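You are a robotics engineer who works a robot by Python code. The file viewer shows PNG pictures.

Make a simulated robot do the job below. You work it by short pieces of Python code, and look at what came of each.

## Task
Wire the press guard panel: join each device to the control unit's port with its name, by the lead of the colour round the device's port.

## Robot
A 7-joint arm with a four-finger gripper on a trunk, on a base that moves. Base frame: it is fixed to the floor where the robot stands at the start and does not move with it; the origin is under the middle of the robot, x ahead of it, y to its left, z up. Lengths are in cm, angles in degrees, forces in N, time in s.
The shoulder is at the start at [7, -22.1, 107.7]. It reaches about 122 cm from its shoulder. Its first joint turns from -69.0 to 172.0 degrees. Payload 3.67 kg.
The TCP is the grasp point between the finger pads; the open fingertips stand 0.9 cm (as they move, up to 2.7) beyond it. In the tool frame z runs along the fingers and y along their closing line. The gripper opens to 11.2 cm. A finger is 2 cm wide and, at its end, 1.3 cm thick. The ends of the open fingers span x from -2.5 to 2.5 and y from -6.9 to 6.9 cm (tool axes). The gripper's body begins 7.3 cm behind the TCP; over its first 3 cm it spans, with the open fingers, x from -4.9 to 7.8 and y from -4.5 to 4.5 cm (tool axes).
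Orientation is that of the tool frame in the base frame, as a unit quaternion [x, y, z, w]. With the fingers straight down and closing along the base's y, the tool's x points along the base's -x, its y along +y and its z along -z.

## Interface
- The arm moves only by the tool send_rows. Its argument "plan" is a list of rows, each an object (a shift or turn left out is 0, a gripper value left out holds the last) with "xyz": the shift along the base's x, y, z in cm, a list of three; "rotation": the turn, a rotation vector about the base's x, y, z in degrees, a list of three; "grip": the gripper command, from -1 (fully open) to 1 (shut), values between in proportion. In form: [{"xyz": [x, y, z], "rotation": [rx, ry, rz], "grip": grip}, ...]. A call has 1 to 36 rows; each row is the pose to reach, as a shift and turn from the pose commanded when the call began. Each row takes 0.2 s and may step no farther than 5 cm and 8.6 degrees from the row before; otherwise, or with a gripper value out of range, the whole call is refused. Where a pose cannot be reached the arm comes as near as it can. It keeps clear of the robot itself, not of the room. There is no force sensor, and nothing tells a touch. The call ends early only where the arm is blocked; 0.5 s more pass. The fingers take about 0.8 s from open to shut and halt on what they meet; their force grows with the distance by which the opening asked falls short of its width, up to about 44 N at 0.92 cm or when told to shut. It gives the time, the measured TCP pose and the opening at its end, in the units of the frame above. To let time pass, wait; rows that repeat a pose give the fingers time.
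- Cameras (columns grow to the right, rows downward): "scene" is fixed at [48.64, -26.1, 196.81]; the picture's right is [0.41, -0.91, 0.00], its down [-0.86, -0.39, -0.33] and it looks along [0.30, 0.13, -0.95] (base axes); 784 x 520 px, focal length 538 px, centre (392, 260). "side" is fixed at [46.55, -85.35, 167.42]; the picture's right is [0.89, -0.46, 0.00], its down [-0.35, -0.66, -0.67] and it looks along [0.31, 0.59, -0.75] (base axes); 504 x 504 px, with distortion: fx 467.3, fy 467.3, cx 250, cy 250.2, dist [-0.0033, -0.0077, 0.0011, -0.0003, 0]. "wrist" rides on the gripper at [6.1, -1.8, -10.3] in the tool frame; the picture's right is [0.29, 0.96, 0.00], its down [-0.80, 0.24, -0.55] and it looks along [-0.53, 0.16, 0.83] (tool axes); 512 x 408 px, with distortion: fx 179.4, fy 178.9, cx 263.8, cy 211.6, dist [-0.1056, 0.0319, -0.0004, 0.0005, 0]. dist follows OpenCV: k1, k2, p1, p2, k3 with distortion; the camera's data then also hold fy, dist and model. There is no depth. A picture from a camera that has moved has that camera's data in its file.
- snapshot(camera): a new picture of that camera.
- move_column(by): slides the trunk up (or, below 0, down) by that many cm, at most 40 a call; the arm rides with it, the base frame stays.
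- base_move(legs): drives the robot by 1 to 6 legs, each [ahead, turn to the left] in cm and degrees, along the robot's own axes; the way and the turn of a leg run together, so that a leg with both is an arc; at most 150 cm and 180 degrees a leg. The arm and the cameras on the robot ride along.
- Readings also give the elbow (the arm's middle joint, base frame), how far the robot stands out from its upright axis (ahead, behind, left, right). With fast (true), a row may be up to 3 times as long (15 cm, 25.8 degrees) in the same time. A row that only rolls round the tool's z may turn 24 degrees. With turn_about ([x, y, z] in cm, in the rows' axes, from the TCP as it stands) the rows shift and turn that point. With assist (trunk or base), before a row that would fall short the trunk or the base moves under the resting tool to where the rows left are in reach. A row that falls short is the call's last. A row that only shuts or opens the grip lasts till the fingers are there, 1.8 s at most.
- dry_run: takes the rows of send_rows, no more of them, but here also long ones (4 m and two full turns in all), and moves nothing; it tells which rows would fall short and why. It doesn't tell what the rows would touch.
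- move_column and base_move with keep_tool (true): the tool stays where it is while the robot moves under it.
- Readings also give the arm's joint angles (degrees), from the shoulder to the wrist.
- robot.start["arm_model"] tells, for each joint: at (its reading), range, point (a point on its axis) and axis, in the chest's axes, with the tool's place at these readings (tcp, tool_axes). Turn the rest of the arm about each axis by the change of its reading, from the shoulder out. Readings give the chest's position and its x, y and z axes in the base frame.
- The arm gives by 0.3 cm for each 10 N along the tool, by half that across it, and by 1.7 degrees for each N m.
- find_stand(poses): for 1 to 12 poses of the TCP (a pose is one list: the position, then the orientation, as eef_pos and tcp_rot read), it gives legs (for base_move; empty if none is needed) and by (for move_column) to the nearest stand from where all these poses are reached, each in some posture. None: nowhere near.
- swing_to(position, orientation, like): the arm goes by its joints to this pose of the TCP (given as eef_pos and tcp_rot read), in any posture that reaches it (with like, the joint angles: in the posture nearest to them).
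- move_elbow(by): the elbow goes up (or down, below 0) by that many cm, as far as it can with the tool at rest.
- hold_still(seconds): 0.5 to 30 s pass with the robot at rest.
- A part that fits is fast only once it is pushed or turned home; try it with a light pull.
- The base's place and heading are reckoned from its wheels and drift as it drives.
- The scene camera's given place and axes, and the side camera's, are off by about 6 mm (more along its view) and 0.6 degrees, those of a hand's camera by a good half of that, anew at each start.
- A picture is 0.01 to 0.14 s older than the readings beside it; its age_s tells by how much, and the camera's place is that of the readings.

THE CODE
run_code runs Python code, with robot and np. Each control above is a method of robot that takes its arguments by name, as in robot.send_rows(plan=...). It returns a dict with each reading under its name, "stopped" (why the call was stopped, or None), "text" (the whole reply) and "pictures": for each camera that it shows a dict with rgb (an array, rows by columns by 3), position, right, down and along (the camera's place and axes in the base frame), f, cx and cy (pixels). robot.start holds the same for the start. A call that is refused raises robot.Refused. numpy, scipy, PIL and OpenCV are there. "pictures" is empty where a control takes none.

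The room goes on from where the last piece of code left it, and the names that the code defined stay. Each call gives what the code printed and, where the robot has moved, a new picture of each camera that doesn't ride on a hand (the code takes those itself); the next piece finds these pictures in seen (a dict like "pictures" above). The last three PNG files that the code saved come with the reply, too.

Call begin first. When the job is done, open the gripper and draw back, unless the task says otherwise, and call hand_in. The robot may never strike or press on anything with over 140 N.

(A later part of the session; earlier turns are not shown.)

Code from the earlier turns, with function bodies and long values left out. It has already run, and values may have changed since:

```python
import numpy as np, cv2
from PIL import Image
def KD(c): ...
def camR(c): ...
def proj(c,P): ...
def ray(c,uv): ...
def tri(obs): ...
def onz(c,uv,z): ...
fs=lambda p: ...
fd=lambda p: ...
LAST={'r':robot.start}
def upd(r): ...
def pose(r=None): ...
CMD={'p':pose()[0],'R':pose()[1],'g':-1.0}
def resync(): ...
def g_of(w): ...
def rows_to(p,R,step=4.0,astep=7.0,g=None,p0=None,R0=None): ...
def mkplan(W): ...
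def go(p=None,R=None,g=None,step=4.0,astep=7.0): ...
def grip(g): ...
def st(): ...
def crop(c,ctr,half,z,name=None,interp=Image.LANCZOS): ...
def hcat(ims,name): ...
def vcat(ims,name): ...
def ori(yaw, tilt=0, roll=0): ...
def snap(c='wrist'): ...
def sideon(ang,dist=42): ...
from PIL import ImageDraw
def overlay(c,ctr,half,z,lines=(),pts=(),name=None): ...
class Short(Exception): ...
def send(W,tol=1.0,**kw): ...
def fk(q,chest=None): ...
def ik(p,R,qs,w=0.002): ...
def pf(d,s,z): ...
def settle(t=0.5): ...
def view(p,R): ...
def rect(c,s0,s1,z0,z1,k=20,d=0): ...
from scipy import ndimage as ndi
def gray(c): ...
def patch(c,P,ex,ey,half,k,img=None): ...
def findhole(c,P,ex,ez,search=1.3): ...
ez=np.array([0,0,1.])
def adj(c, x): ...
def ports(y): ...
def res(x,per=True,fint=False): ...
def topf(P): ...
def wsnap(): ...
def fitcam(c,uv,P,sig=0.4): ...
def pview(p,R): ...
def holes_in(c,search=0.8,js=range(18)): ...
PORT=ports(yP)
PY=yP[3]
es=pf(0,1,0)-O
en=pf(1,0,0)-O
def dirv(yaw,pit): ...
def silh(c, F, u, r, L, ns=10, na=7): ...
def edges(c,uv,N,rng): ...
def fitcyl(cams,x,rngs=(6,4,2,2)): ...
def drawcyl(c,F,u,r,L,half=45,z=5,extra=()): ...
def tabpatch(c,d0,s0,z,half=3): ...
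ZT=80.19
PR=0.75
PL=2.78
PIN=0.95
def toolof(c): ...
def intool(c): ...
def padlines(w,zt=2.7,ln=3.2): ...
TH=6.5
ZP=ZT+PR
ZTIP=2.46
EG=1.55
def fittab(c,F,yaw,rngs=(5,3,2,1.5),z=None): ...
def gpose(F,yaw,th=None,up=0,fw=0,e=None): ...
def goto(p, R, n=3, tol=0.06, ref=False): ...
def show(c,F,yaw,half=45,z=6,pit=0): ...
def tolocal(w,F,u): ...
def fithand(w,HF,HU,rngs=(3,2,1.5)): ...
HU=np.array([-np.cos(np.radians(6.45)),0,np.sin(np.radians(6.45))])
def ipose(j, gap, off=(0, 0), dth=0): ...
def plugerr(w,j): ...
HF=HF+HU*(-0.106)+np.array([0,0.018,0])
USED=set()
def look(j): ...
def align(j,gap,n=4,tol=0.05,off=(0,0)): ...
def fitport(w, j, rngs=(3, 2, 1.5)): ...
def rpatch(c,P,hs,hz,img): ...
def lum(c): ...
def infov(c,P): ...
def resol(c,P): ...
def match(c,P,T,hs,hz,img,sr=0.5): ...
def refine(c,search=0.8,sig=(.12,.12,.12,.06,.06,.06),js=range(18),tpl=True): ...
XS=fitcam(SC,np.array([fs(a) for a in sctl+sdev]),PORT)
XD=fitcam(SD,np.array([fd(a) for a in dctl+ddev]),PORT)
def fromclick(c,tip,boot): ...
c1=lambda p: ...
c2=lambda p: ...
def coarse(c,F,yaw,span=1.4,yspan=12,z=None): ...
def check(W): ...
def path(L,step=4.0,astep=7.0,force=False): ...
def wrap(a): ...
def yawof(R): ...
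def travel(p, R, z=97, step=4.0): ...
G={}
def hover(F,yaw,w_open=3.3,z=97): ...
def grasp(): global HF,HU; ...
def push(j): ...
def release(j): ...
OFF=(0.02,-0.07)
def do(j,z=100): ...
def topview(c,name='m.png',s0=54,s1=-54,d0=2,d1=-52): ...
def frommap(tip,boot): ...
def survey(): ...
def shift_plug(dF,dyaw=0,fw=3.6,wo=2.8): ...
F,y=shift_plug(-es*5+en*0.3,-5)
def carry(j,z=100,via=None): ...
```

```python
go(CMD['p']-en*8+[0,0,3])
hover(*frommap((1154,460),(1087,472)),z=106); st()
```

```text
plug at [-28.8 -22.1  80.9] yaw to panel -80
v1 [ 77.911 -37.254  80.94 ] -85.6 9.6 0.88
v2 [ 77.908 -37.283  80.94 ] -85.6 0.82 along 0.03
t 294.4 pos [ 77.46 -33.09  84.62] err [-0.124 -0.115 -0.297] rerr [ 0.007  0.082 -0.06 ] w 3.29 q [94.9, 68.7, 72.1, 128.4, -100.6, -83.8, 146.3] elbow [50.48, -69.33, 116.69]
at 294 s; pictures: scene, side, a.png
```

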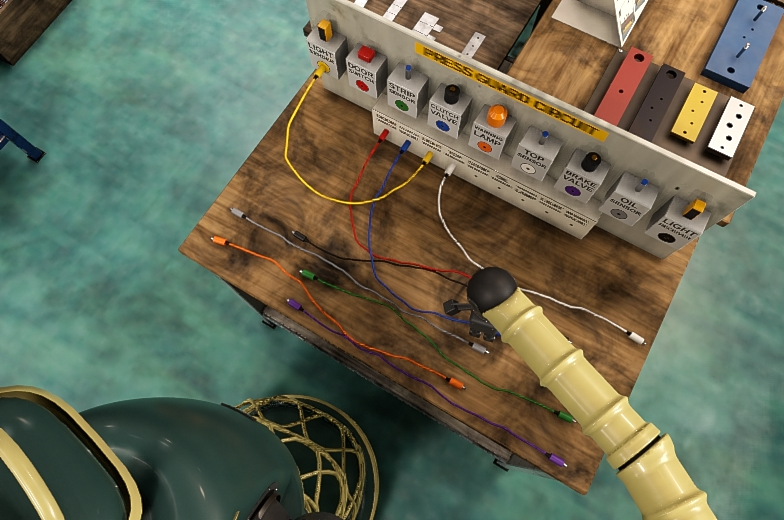

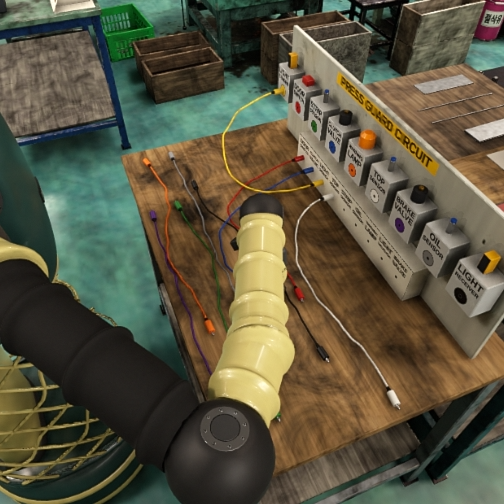

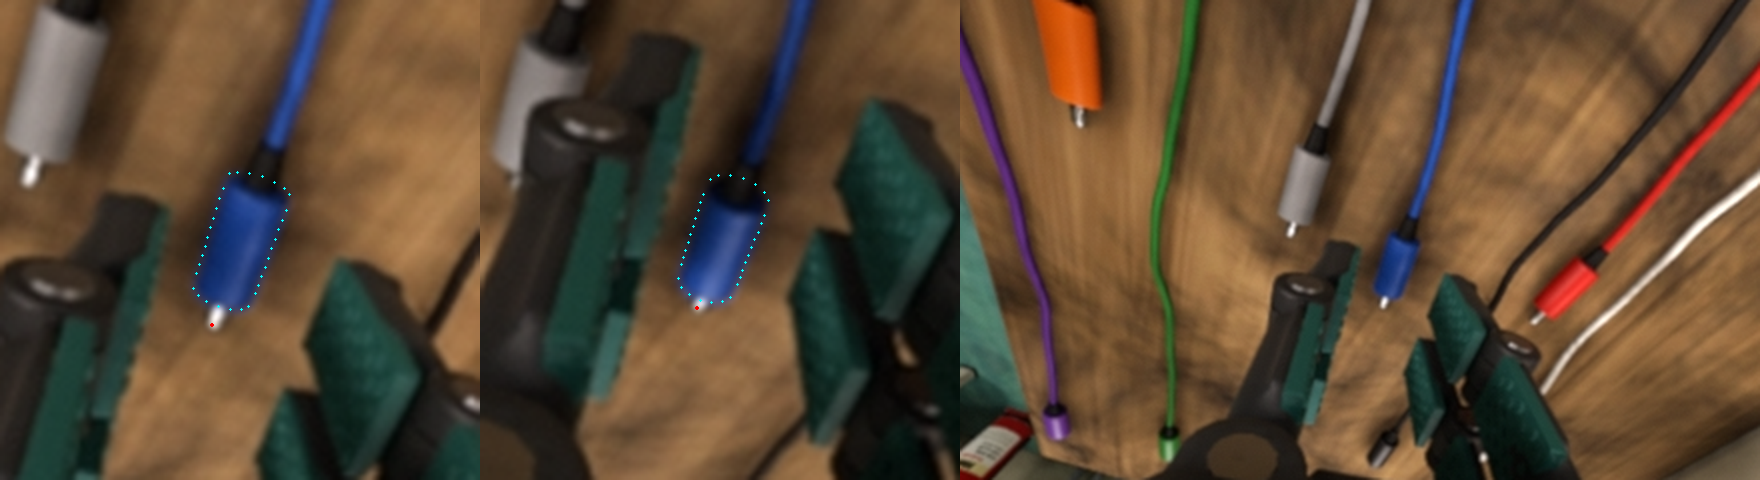

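```python
def carry(j,z=100,via=None):
    p,R=ipose(j,7,OFF)
    if via is None: travel(p,R,z,step=3)
    else:
        L=[(CMD['p']+[0,0,5],CMD['R'])]+[(pf(d,s_,zz),ori(PY+y,TH)) for d,s_,zz,y in via]+[(p,R)]
        path(L,step=2.5,astep=5)
    w0=wsnap(); fh=fithand(w0,HF,HU); print('in hand',fh)
    p,R=ipose(j,3,OFF); go(p,R,step=2)
    w=align(j,1.7,2,0.08,OFF); w=align(j,1.3,4,0.05,OFF)
    pt,Rt=toolof(w);Fw=pt+Rt.apply(HF);uw=Rt.apply(HU)
    G['ims']=G['ims'][:1]+[drawcyl(intool(w0),HF,HU,PR,PL,40,5),drawcyl(w,Fw,uw,PR,PL,40,5,[Fw+uw*PIN,PORT[j]])]; hcat(G['ims'],'b.png')
    G['wl']=w
    return fh
def release(j):
    grip(g_of(3.2)); w=look(j); USED.add(j); print('gap',fitport(w,j)); i1=show(w,PORT[j],PY,40,5)
    go(CMD['p']-en*1.0+[0,0,3],step=1.5); go(CMD['p']-en*5+[0,0,3])
    hcat(G['ims']+[i1],'b.png')
def do(j,z=100,via=None,wo=2.7):
    grip(g_of(wo)); grasp(); fh=carry(j,z,via)
    if np.abs(fh[0]).max()>0.15: print('slipped?'); return
    if push(j): release(j)
    st()
do(12,via=[(-26,-10,104,-60),(-22,2,112,-20),(-16,9,106,0)])
```

```text
down dz 0.02 reading 83.05 dyaw 0.3 0.76
before [-4.005 -0.13   2.469] 6.71
width 1.53 shut (array([ 0.071, -0.044]), 0.10956685741777693) lifted (array([ 0.079, -0.051]), 0.06485510397220187)
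HF [-4.083 -0.031  2.478]
in hand (array([-0.04 , -0.018]), 0.15661479934834655)
align 1 (7, 8) [-0.038  0.019  0.042] [0.185 0.133]
align 3 (7, 10) [ 0.033 -0.049  0.022] [0.172 0.138]
 adv 0.25 tip [ 0.034 -0.    -0.099] [0.22 0.06] slip [ 0.11 -0.01] (7, 10) 1.49
 adv 0.6 tip [ 0.295  0.002 -0.102] [ 0.31 -0.18] slip [ 0.24 -0.01] (7, 10) 1.49
 adv 0.95 tip [ 0.511  0.004 -0.093] [ 0.38 -0.27] slip [0.12 0.02] (7, 11) 1.49
 adv 1.25 tip [ 0.856  0.005 -0.082] [ 0.25 -0.11] slip [0.02 0.05] (7, 11) 1.49
 adv 1.5 tip [ 0.947  0.006 -0.082] [ 0.2  -0.53] slip [-0.03  0.06] (7, 10) 1.49
 adv 1.7 tip [ 0.949  0.002 -0.086] [ 0.28 -0.62] slip [0.   0.06] (7, 11) 1.49
 pull tip [ 0.92  -0.003 -0.072] [0.26 0.6 ]
gap (0.099, 0.45)
t 314.6 pos [ 99.46  -7.49 105.55] err [-0.148 -0.052 -0.143] rerr [-0.084 -0.267 -0.183] w 3.16 q [103.4, 34.5, 85.6, 98.7, -85.1, -89.5, 69.8] elbow [72.49, -48.62, 125.51]
at 315 s; pictures: scene, side, b.png
```

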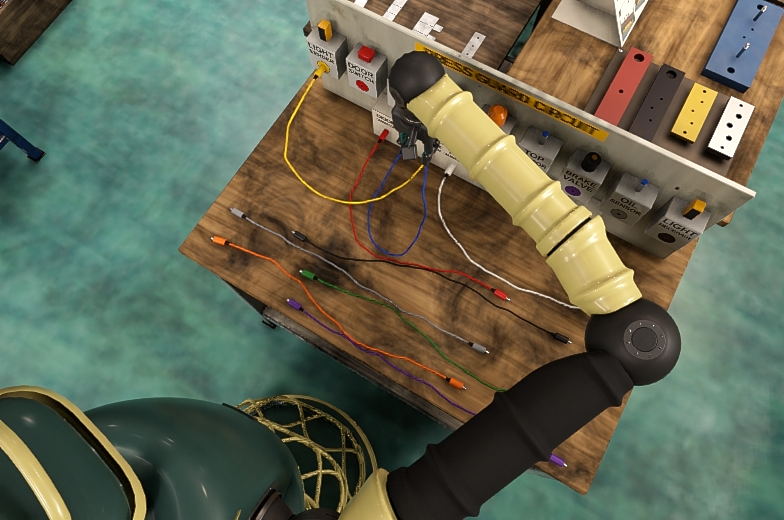

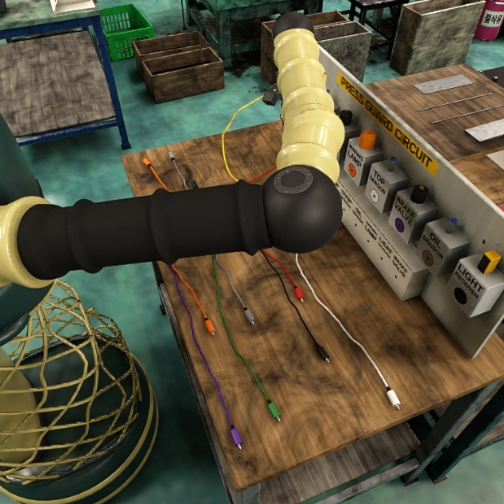

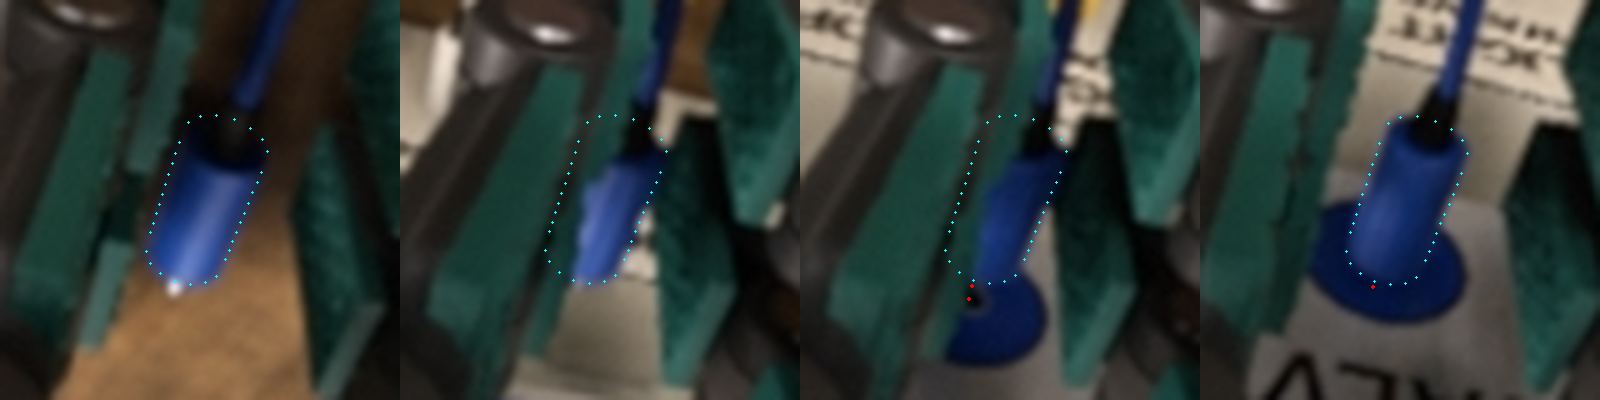

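```python
go(CMD['p']-en*8+[0,0,3])
hover(*frommap((1112,349),(1042,346)),z=106); st()
def wtop(c,F,yaw,name=None,k=30):
    # top-down view round a plug (front up) with the finger footprints at 2.7 cm opening
    u=dirv(yaw,0);l=np.cross(ez,u);A,B=np.meshgrid(6-np.arange(12*k)/k,3-np.arange(13*k)/k)
    P=np.r_[F[:2],ZT+0.25]+A.reshape(-1,1)*l+B.reshape(-1,1)*u; uv=proj(c,P).astype(np.float32)
    im=Image.fromarray(cv2.remap(c['rgb'],uv[:,0].reshape(A.shape),uv[:,1].reshape(A.shape),cv2.INTER_CUBIC)); d=ImageDraw.Draw(im)
    for b in(-EG,-EG-3):
        for a0,a1 in((2.65,1.35),(-1.35,-2.65)): d.rectangle([(6-a0)*k,(3-b)*k,(6-a1)*k,(3-b+2)*k],outline='cyan')
    return im
hcat([show(G['w'],G['F'],G['yaw'],48,4),wtop(G['w1'],G['F'],G['yaw'])],'a.png')
```

```text
plug at [-21.2 -19.2  80.9] yaw to panel -92
v1 [ 85.632 -35.405  80.94 ] -100.0 8.1 0.91
v2 [ 85.619 -35.308  80.94 ] -100.0 0.88 along -0.09
t 322.1 pos [ 86.61 -31.04  84.81] err [ 0.23   0.14  -0.107] rerr [ 0.233 -0.019  0.042] w 3.29 q [93.6, 59.9, 73.8, 115.9, -96.7, -83.3, 156.5] elbow [57.81, -65.34, 117.43]
at 322 s; pictures: scene, side, a.png
```

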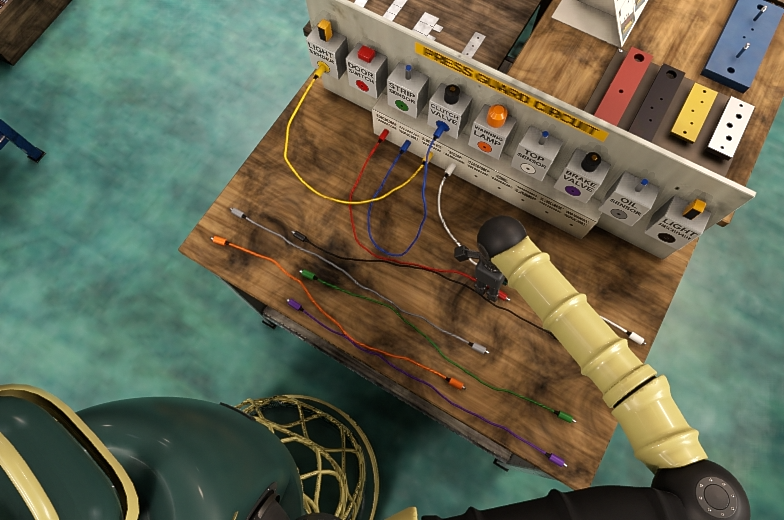

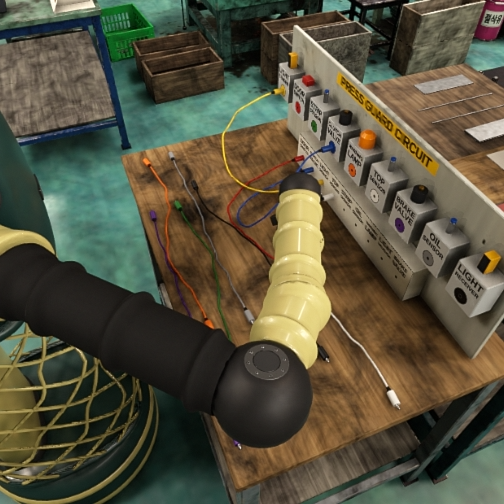

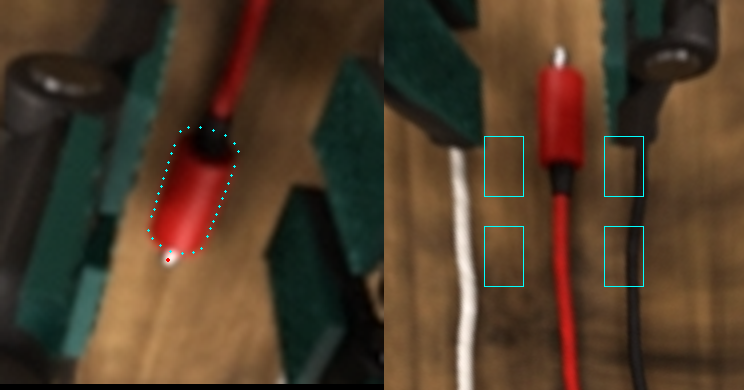

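```python
def hover(F,yaw,w_open=3.3,z=97):
    if abs(CMD['g']-g_of(w_open))>1e-3: grip(g_of(w_open))
    p,R=gpose(F,yaw,up=3.5,fw=4.5); travel(p,R,z); w1=wsnap()
    F,yaw,sc=coarse(w1,F,yaw); F,yaw,q=fittab(w1,F,yaw,(2.5,2,1.5)); print('v1',F,round(yaw,1),round(sc,1),round(q,2)); i1=show(w1,F,yaw,48,4)
    p,R=gpose(F,yaw,up=2.0); go(p+[0,0,1.5],R); go(p,R); w2=wsnap()
    F2,yaw2,q=fittab(w2,F,yaw,(3,2,1.5)); print('v2',F2,round(yaw2,1),round(q,2),'along',round((F2-F)@dirv(yaw,0),2)); i2=show(w2,F2,yaw2,48,4)
    G.update(F=F2,yaw=(yaw+yaw2)/2,w=w2,w1=w1); hcat([i1,i2,wtop(w1,F,yaw)],'a.png')
def sweep(a,b,yaw,h=0.1):
    R=ori(PY+yaw,0); z=ZT+ZTIP+h
    travel(pf(*a,z+3),R,86); grip(g_of(0.1)); go(pf(*a,z+1)); 
    dz=np.mean([toolof(wsnap())[0][2],pose()[0][2]])-(z+1)
    go(pf(*a,z-dz),step=0.5); go(pf(*b,z-dz),step=0.8); go(pf(*(np.array(b)+0.15*(np.array(a)-b)),z+4),step=2)
sweep((-20.6,-23.5),(-25.6,-23.5),-90)
hover(G['F'],G['yaw'],z=86); st()
```

```text
v1 [ 85.711 -35.21   80.94 ] -99.6 9.3 0.82
v2 [ 85.604 -35.221  80.94 ] -100.4 0.76 along 0.03
t 331.4 pos [ 86.52 -31.05  84.6 ] err [ 0.097 -0.072 -0.317] rerr [ 0.261  0.313 -0.294] w 3.3 q [98.3, 59.4, 69.5, 116.2, -94.5, -82.1, 156.5] elbow [57.87, -65.27, 118.22]
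at 331 s; pictures: scene, side, a.png
```

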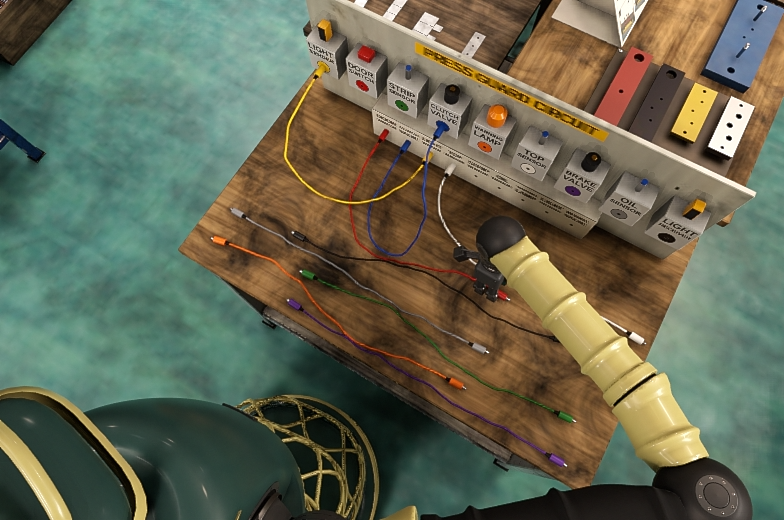

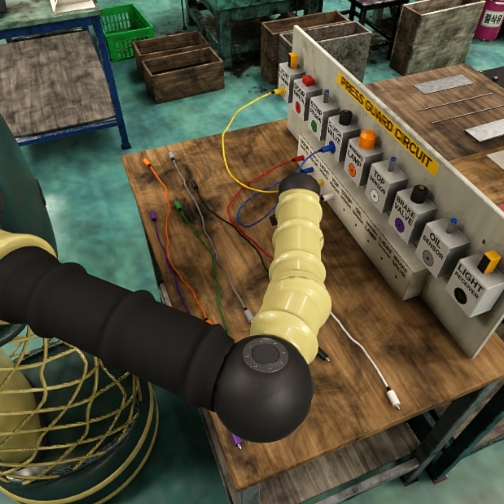

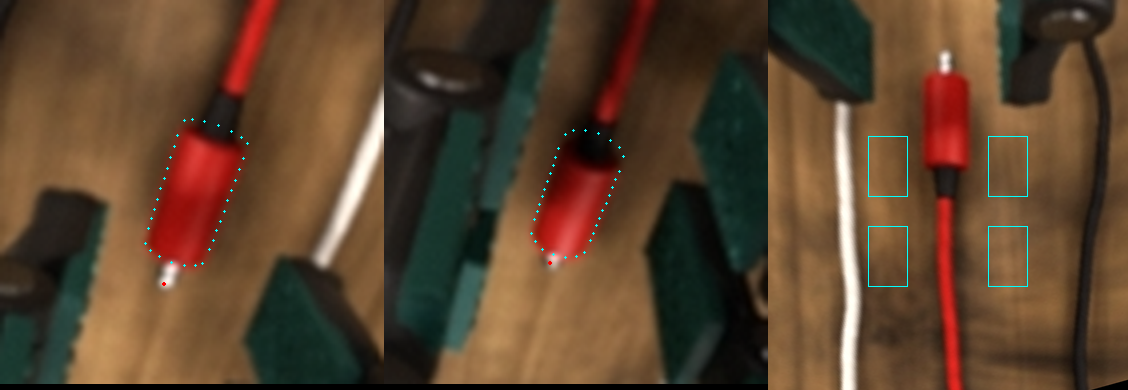

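```python
do(10,via=[(-30,-8,100,-75),(-34,10,110,-35),(-28,28,112,0),(-16,30,106,0)])
```

```text
down dz 0.08 reading 82.95 dyaw 1.6 0.79
before [-4.121 -0.036  2.464] 6.54
width 1.53 shut (array([0.118, 0.003]), 0.16833268240256377) lifted (array([ 0.107, -0.016]), 0.09896289946881195)
HF [-4.227  0.004  2.476]
in hand (array([ 0.032, -0.035]), 0.12127255220225376)
align 1 (2, 3) [ 0.048 -0.016  0.034] [-0.116 -0.16 ]
align 1 (2, 3) [ 0.011  0.045 -0.042] [-0.108 -0.237]
 adv 0.25 tip [ 0.224 -0.006 -0.139] [-0.39 -0.27] slip [ 0.19 -0.04] (2, 3) 1.53
 adv 0.6 tip [ 0.371  0.013 -0.116] [-0.3 -0.4] slip [ 0.18 -0.04] (2, 3) 1.53
 adv 0.95 tip [ 0.521  0.024 -0.181] [-0.16 -0.84] slip [0.15 0.07] (2, 3) 1.53
 adv 1.25 tip [ 0.908  0.009 -0.17 ] [-0.26 -0.68] slip [0.11 0.05] (2, 3) 1.53
 adv 1.5 tip [ 0.916  0.009 -0.175] [-0.28 -0.94] slip [0.1  0.05] (2, 3) 1.53
 pull tip [ 0.855  0.035 -0.126] [-0.03  0.12]
gap (0.034, 0.39)
t 353.6 pos [101.84  12.5  105.61] err [ 0.142 -0.039 -0.082] rerr [-0.111 -0.344 -0.079] w 3.15 q [102.7, 13.5, 86.1, 83.4, -84.2, -89.0, 76.0] elbow [78.7, -30.68, 126.38]
at 354 s; pictures: scene, side, b.png
```

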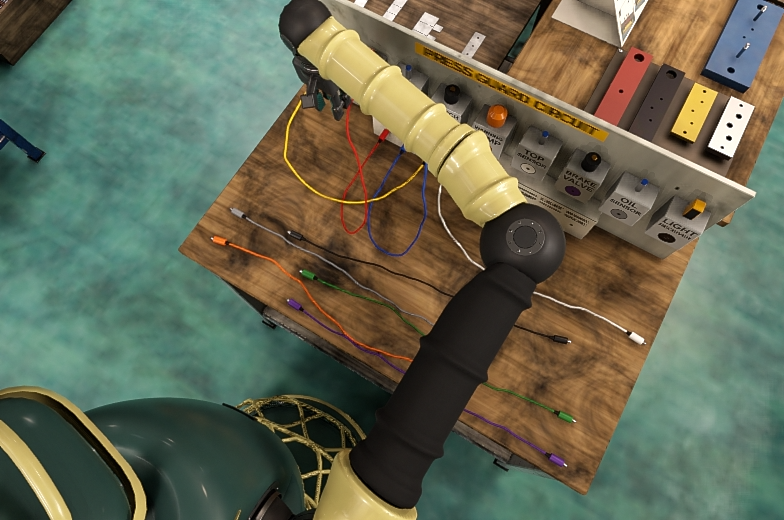

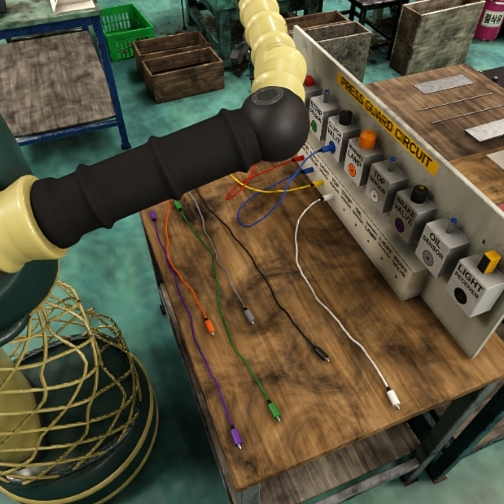

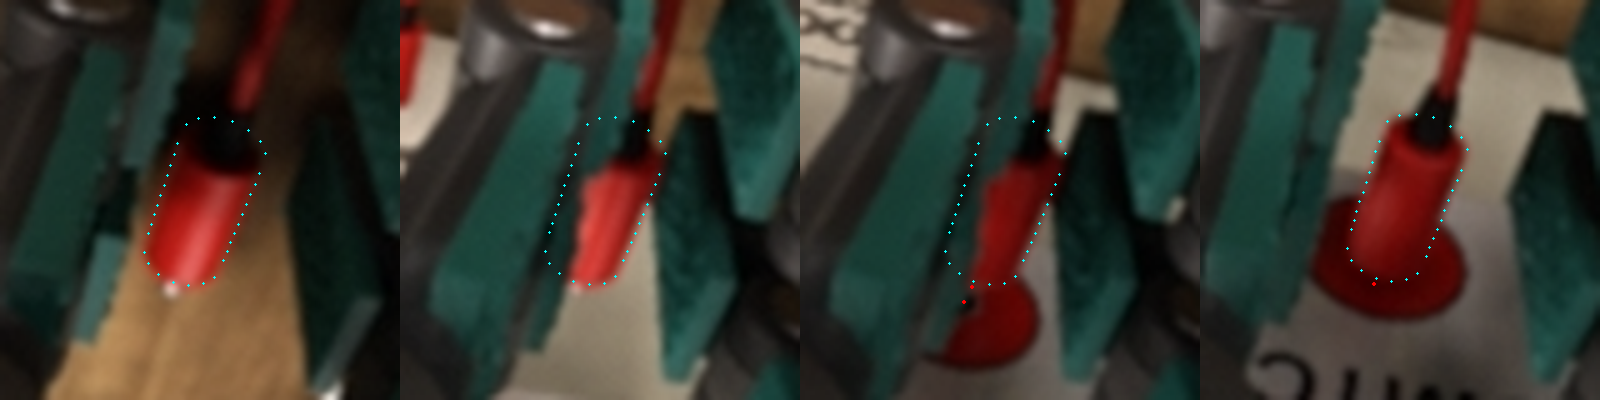

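```python
go(CMD['p']-en*8+[0,0,3])
hover(*frommap((1555,258),(1487,253)),z=106); st()
```

```text
plug at [-15.1 -48.8  80.9] yaw to panel -94
v1 [ 88.57  -65.461  80.94 ] -101.9 10.9 0.88
v2 [ 88.476 -65.423  80.94 ] -101.0 0.76 along -0.02
t 362.6 pos [ 89.4  -61.23  84.74] err [-0.056  0.031 -0.177] rerr [-0.026 -0.039 -0.284] w 3.26 q [102.1, 75.7, 66.5, 97.1, -94.0, -81.6, 123.6] elbow [44.71, -71.72, 116.62]
at 363 s; pictures: scene, side, a.png
```

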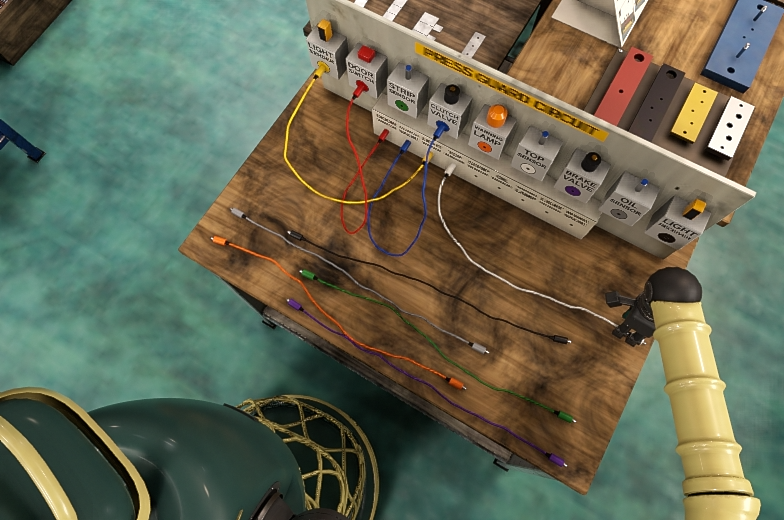

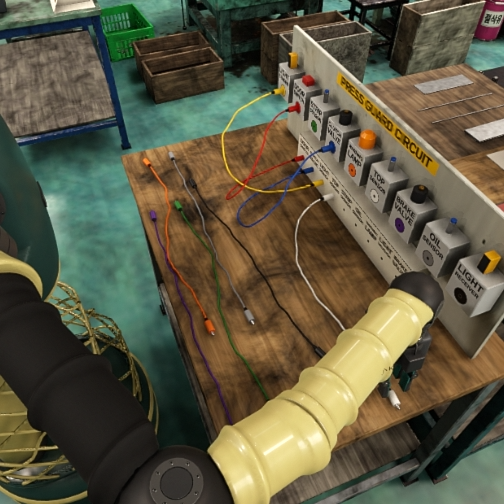

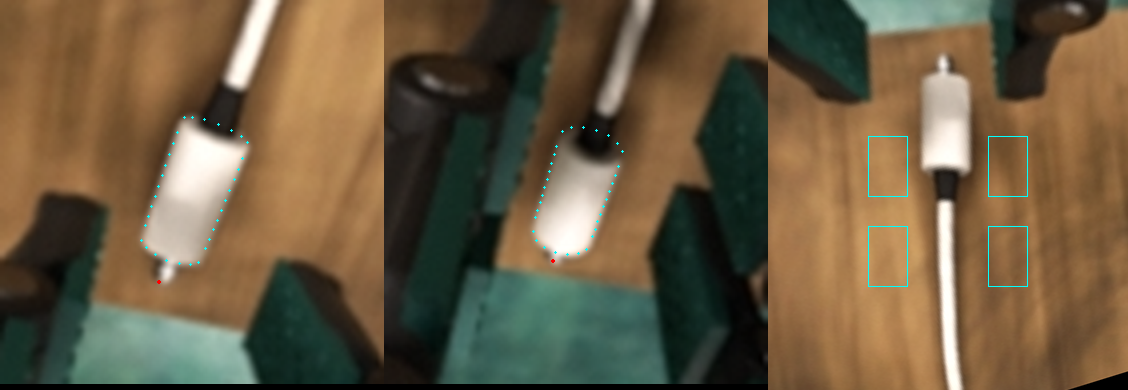

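```python
grip(g_of(2.7)); grasp()
Fp=pf(-27,43,ZP); p,R=gpose(Fp,PY+84,up=0.3)
L=[(CMD['p']+[0,0,5],CMD['R'])]+[(pf(d,s_,zz),ori(PY+y,TH)) for d,s_,zz,y in [(-22,-28,102,-75),(-30,-8,116,-30),(-36,12,116,20),(-33,30,104,70),(-28,38,92,84)]]+[(p,R)]
path(L,step=2.5,astep=5); st()
grip(g_of(3.3)); go(CMD['p']+[0,0,8],step=2)
def survey():
    travel(pf(-22,-50,108),ori(PY-20,TH),106)
    G['sc']=adj(snap('scene'),XS); topview(G['sc']); st()
survey()
```

```text
down dz 0.08 reading 83.05 dyaw 0.5 0.76
before [-3.967 -0.04   2.484] 6.87
width 1.51 shut (array([0.124, 0.011]), 0.0874723187085973) lifted (array([0.122, 0.014]), 0.06734761564022854)
HF [-4.088  0.034  2.499]
t 379.5 pos [85.96 22.79 83.05] err [ 0.094 -0.189 -0.167] rerr [-0.132  0.075 -0.162] w 1.51 q [89.3, 8.9, 80.4, 97.5, -93.3, -74.3, 11.5] elbow [80.53, -26.71, 113.45]
t 388.0 pos [ 81.49 -65.35 108.06] err [0.03  0.461 0.06 ] rerr [-0.033 -0.087  0.065] w 3.28 q [113.5, 87.4, 83.3, 104.8, -89.7, -101.3, 42.9] elbow [34.3, -73.84, 116.95]
at 388 s; pictures: scene, side, b.png, m.png
```

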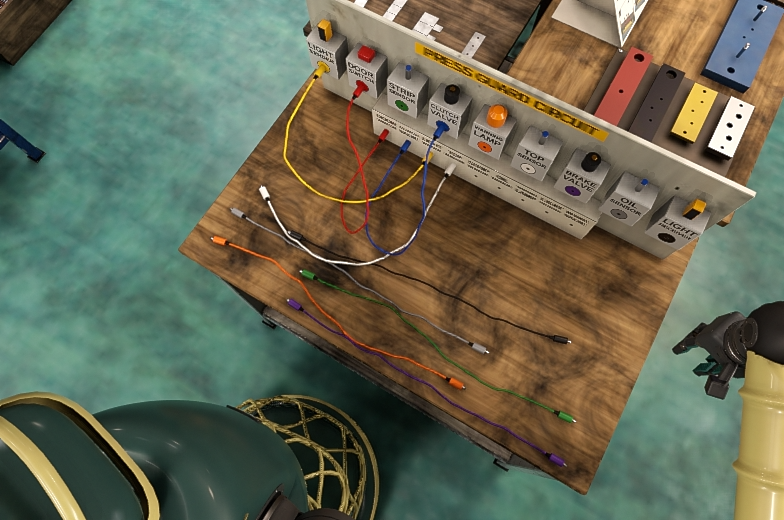

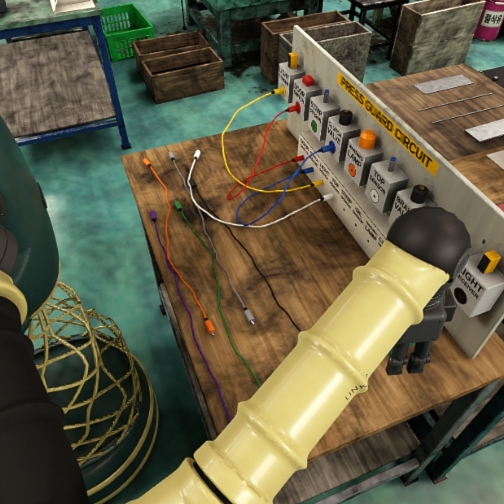

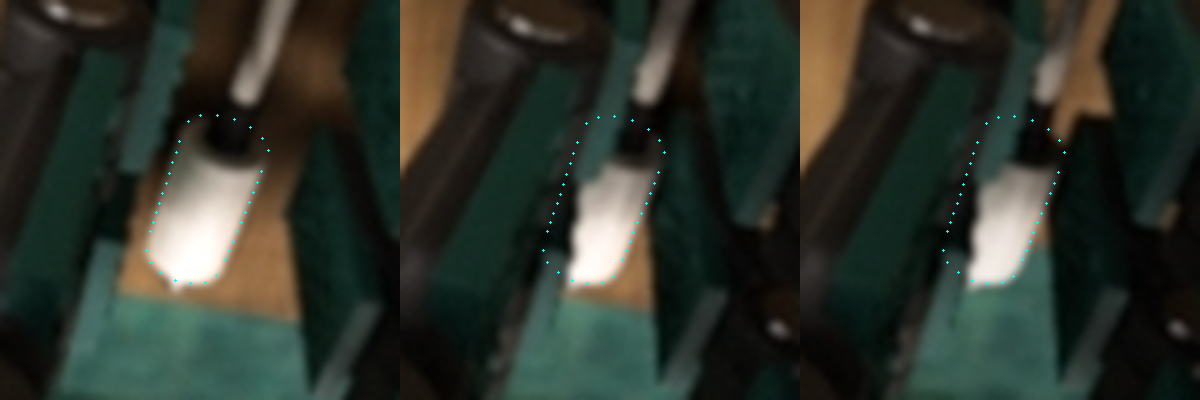

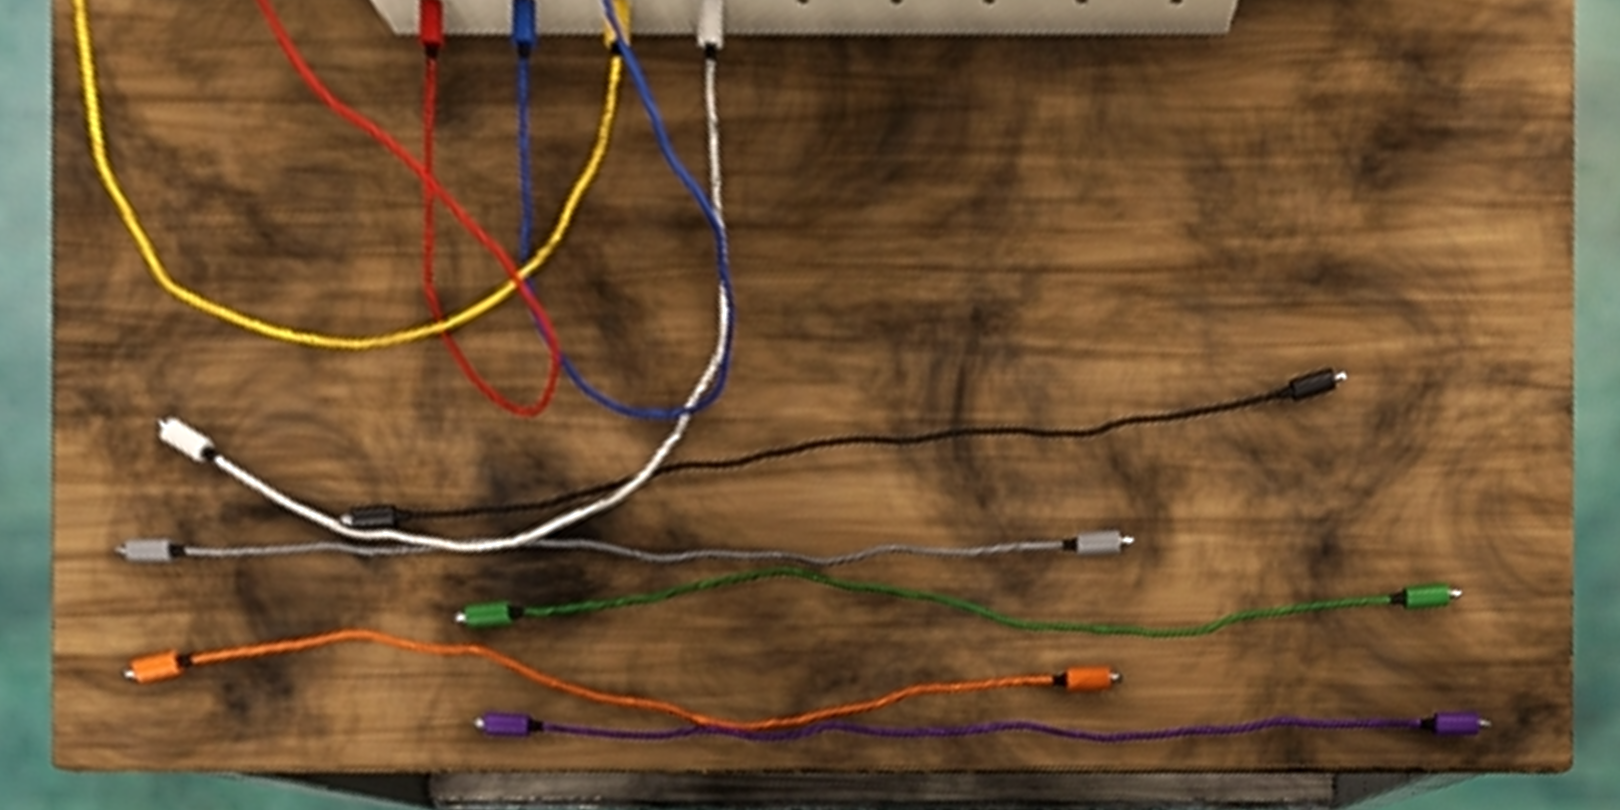

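```python
hover(*frommap((1347,376),(1283,391)),z=100); st()
```

```text
plug at [-23.2 -35.   80.9] yaw to panel -77
v1 [ 81.994 -50.551  80.94 ] -79.4 9.9 0.79
v2 [ 82.121 -50.537  80.94 ] -78.2 0.76 along 0.01
t 393.9 pos [ 81.42 -46.29  84.84] err [ 0.217  0.043 -0.077] rerr [ 0.29   0.288 -0.328] w 3.28 q [101.6, 77.7, 68.4, 119.3, -98.3, -83.3, 121.7] elbow [42.95, -71.94, 115.67]
at 394 s; pictures: scene, side, a.png
```

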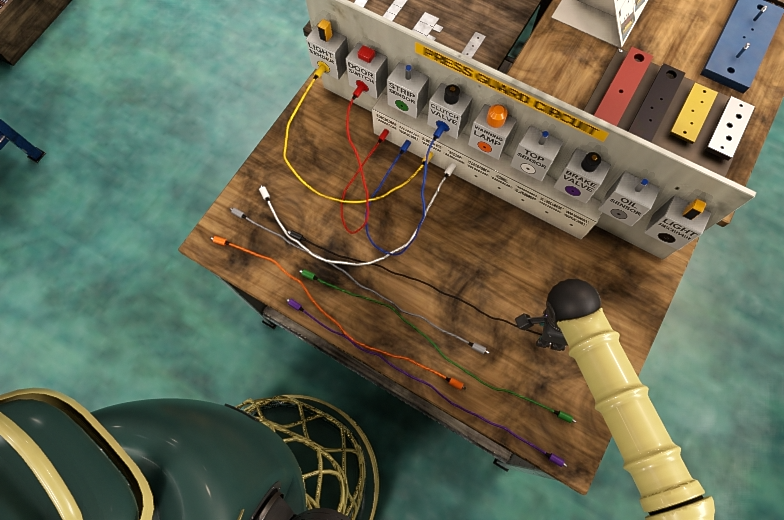

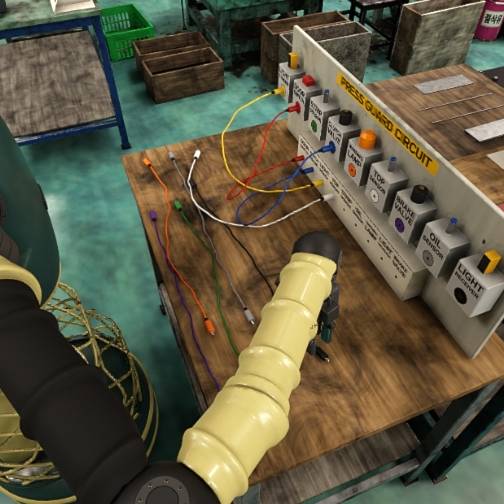

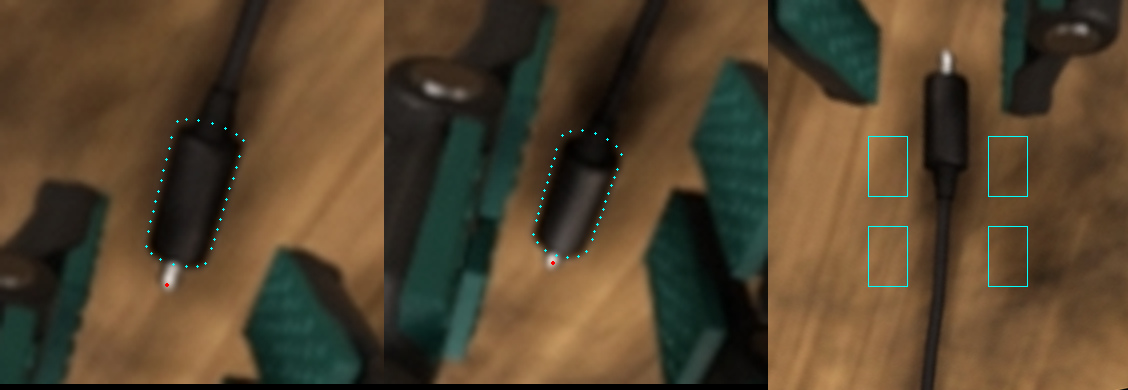

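```python
grip(g_of(2.7)); grasp(); print(carry(7,92)); st()
```

```text
down dz 0.08 reading 82.98 dyaw -0.1 0.71
before [-4.002 -0.073  2.43 ] 6.36
width 1.5 shut (array([ 0.149, -0.071]), 0.09912738781022516) lifted (array([ 0.156, -0.074]), 0.10987380038221645)
HF [-4.157 -0.054  2.447]
in hand (array([-0.091, -0.015]), 0.11289379399416044)
align 1 (2, 2) [ 0.005 -0.067  0.04 ] [-0.214  0.046]
align 1 (2, 3) [ 0.041 -0.038  0.047] [-0.249 -0.01 ]
(array([-0.091, -0.015]), 0.11289379399416044)
t 403.8 pos [101.32 -35.62  86.72] err [ 0.096  0.141 -0.134] rerr [-0.099 -0.063 -0.195] w 1.5 q [98.6, 55.7, 72.4, 97.5, -91.4, -74.8, 48.2] elbow [60.56, -63.35, 117.7]
at 404 s; pictures: scene, side, b.png
```

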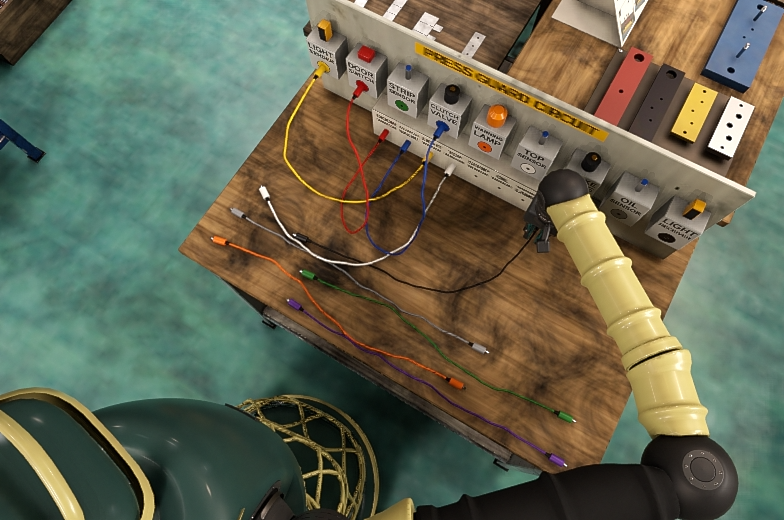

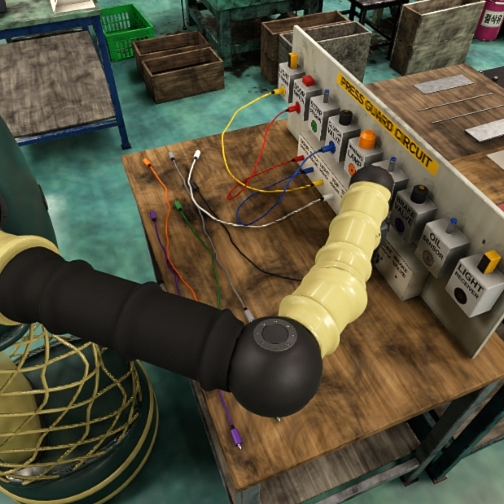

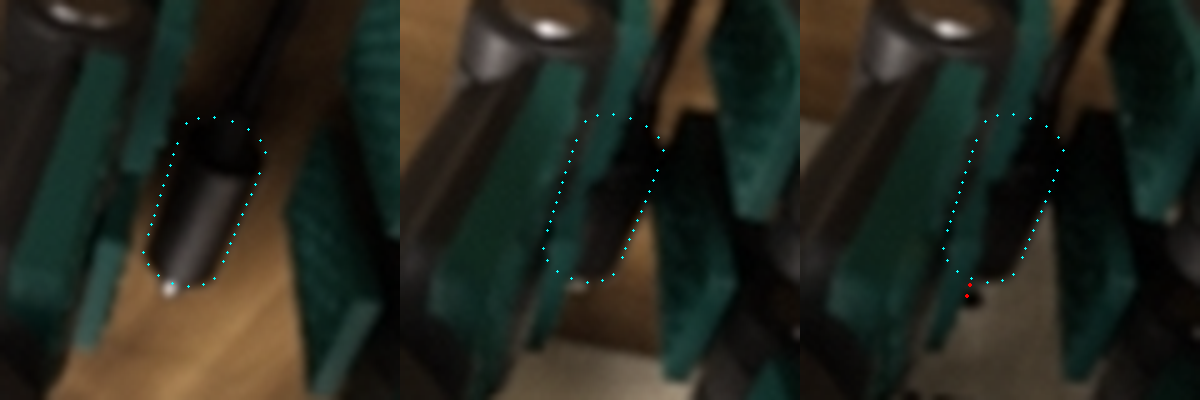

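```python
if push(7):
    release(7)
    hover(*frommap((1133,541),(1064,545)),z=95)
st()
```

```text
adv 0.25 tip [ 0.153 -0.023 -0.05 ] [-0.08 -0.13] slip [-0.03 -0.02] (2, 3) 1.5
 adv 0.6 tip [ 0.332 -0.011 -0.037] [-0.22 -0.2 ] slip [ 0.01 -0.03] (2, 3) 1.5
 adv 0.95 tip [ 0.547 -0.011 -0.028] [-0.18 -0.53] slip [ 0.   -0.03] (2, 4) 1.5
 adv 1.25 tip [ 0.903 -0.028 -0.051] [-0.3  -0.49] slip [ 0.01 -0.02] (3, 4) 1.5
 adv 1.5 tip [ 0.975 -0.025 -0.047] [-0.27 -0.59] slip [ 0.   -0.03] (3, 4) 1.5
 adv 1.7 tip [ 0.992 -0.037 -0.06 ] [-0.12 -0.94] slip [ 0.   -0.03] (3, 4) 1.5
 pull tip [ 0.973 -0.045 -0.033] [-0.41  0.25]
gap (0.027, 0.41)
plug at [-34.1 -20.6  80.9] yaw to panel -87
v1 [ 73.006 -35.482  80.94 ] -94.3 7.3 0.53
v2 [ 72.618 -35.279  80.94 ] -107.3 0.44 along -0.17
t 417.3 pos [ 73.41 -31.15  84.72] err [ 0.081  0.052 -0.197] rerr [0.019 0.251 0.163] w 3.26 q [106.9, 68.4, 62.7, 134.3, -95.8, -83.7, 159.2] elbow [50.42, -69.28, 117.64]
at 417 s; pictures: scene, side, b.png, a.png
```

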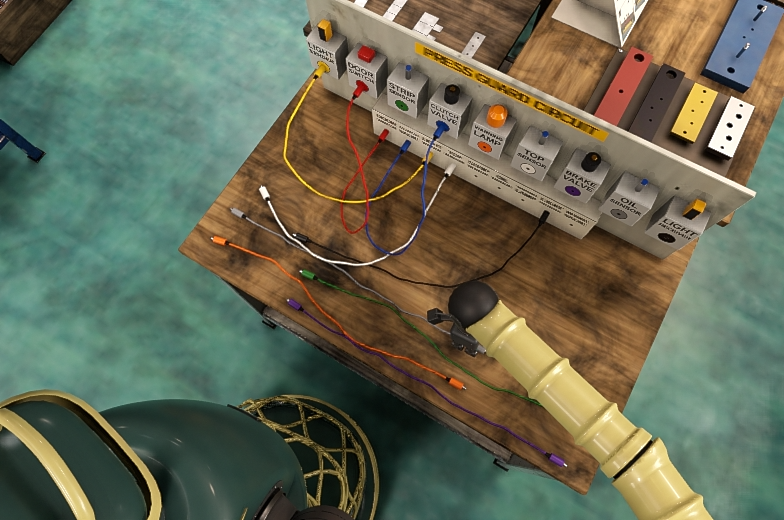

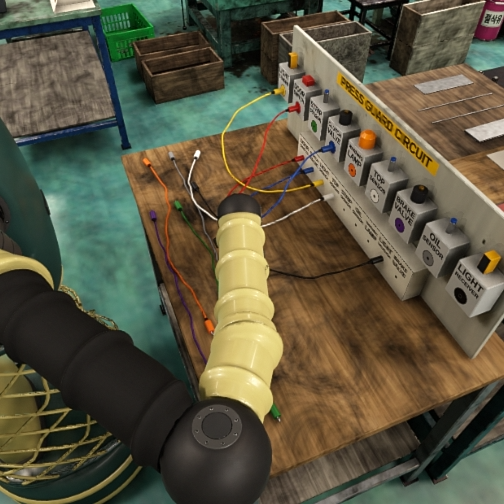

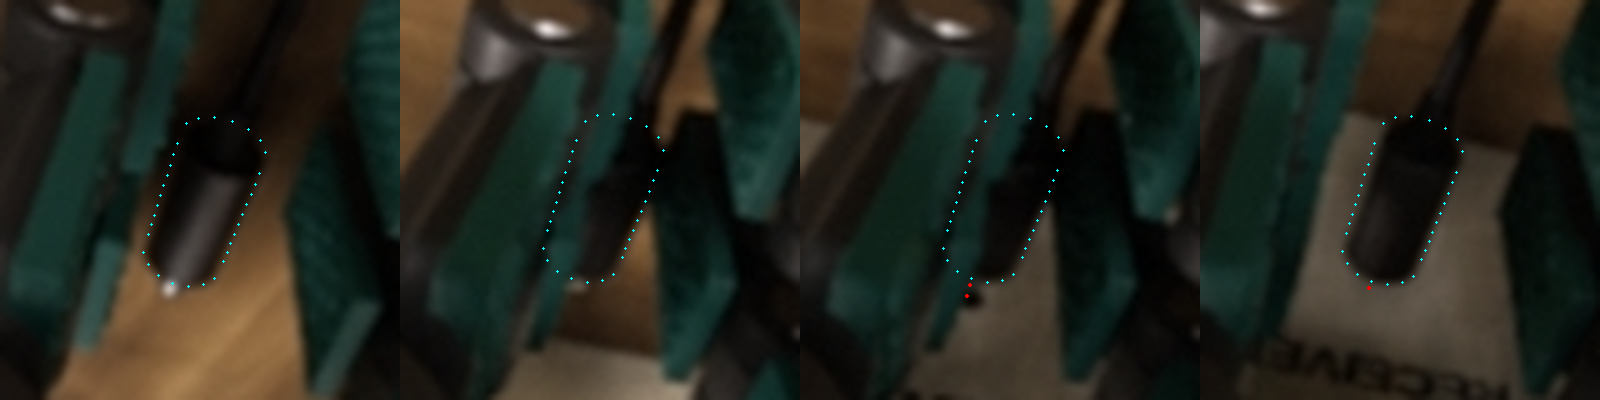

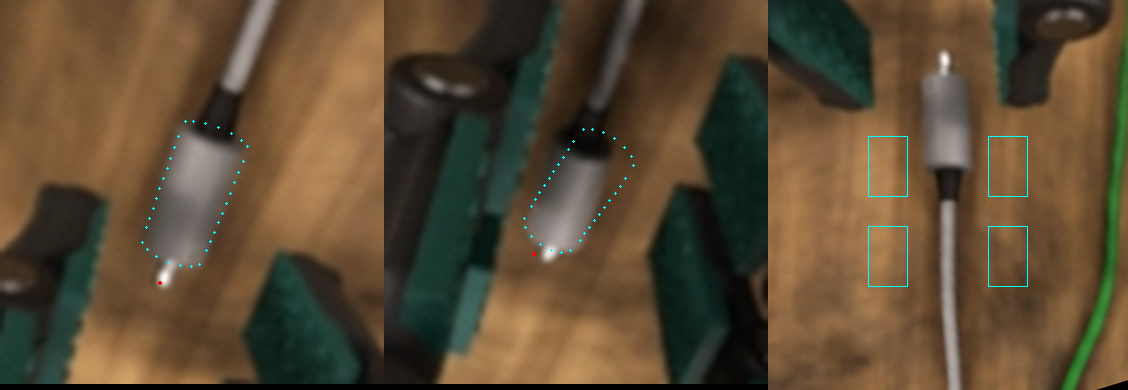

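```python
EM={'chroma':False}
def feat(c):
    I=c['rgb'].astype(np.float32)
    if not EM['chroma']: return I
    S=I.sum(2,keepdims=True)+40
    return np.dstack([(I[...,0:1]-I[...,2:3])/S*400,(I[...,1:2]-I[...,2:3])/S*200,S*0.02]).astype(np.float32)
def edges(c,uv,N,rng):
    t=np.arange(-rng-1.5,rng+1.51,0.25)
    X=(uv[:,None,:]+t[None,:,None]*N[:,None,:]).astype(np.float32)
    I=cv2.remap(feat(c),X[...,0],X[...,1],cv2.INTER_CUBIC)
    G_=np.linalg.norm(ndi.gaussian_filter1d(I,2.5,axis=1,order=1),axis=2)*4
    G_[:,np.abs(t)>rng]=0
    i=np.clip(G_.argmax(1),1,len(t)-2);k=np.arange(len(uv))
    a,b,cc=G_[k,i-1],G_[k,i],G_[k,i+1]; off=np.where((a>0)&(cc>0),0.5*(a-cc)/(a-2*b+cc-1e-9),0)
    return uv+(t[i]+off*0.25)[:,None]*N,b*(a>0)*(cc>0)
EM['chroma']=True
F,y,q=fittab(G['w1'],np.array([73.006,-35.482,ZP]),-94.3,(3,2,1.5));print(F,y,q)
F2,y2,q=fittab(G['w'],F,y,(3,2,1.5));print(F2,y2,q)
hcat([show(G['w1'],F,y,40,5),show(G['w'],F2,y2,40,5)],'a.png')
G.update(F=F2,yaw=(y+y2)/2)
```

```text
[ 73.043 -35.515  80.94 ] -91.49539550831872 0.8823529411764706
[ 72.759 -35.373  80.94 ] -92.14220133908562 0.7352941176470589
at 417 s; pictures: a.png
```

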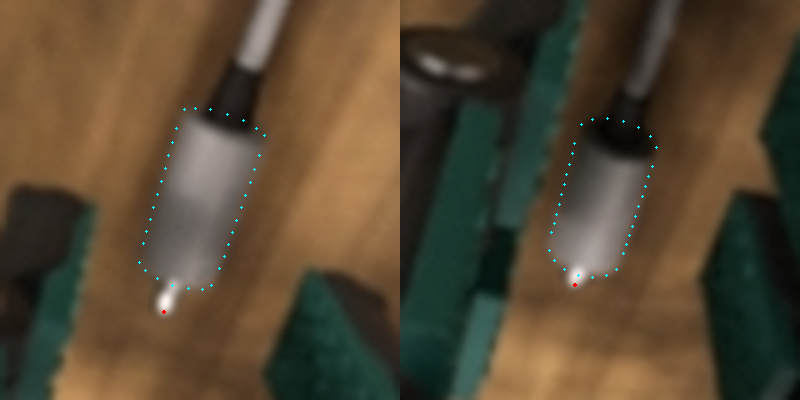

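```python
_grasp=grasp
def grasp():
    global HF
    _grasp()
    if abs(HF[1]+0.015)<0.1: HF=np.array([HF[0],-0.015,HF[2]])
    else: print('lateral offset in hand',HF[1])
OFF=(0.0,-0.07)
grip(g_of(2.7)); grasp(); print(carry(5,96)); st()
```

```text
down dz -0.03 reading 83.11 dyaw -1.4 0.71
before [-3.853 -0.03   2.463] 6.8
width 1.54 shut (array([0.097, 0.001]), 0.13786187720887788) lifted (array([0.081, 0.002]), 0.14902872098738845)
HF [-3.934  0.022  2.472]
in hand (array([0.054, 0.032]), 0.2564777140040623)
align 1 (2, 5) [-0.069 -0.056  0.024] [-0.19  -0.009]
align 3 (2, 6) [ 0.019  0.043 -0.026] [-0.192  0.152]
(array([0.054, 0.032]), 0.2564777140040623)
t 429.6 pos [102.89 -23.77  86.64] err [ 0.109  0.079 -0.19 ] rerr [-0.189 -0.075 -0.2  ] w 1.54 q [99.1, 45.7, 71.9, 97.3, -91.2, -74.1, 58.0] elbow [67.37, -56.99, 118.8]
at 430 s; pictures: scene, side, b.png
```

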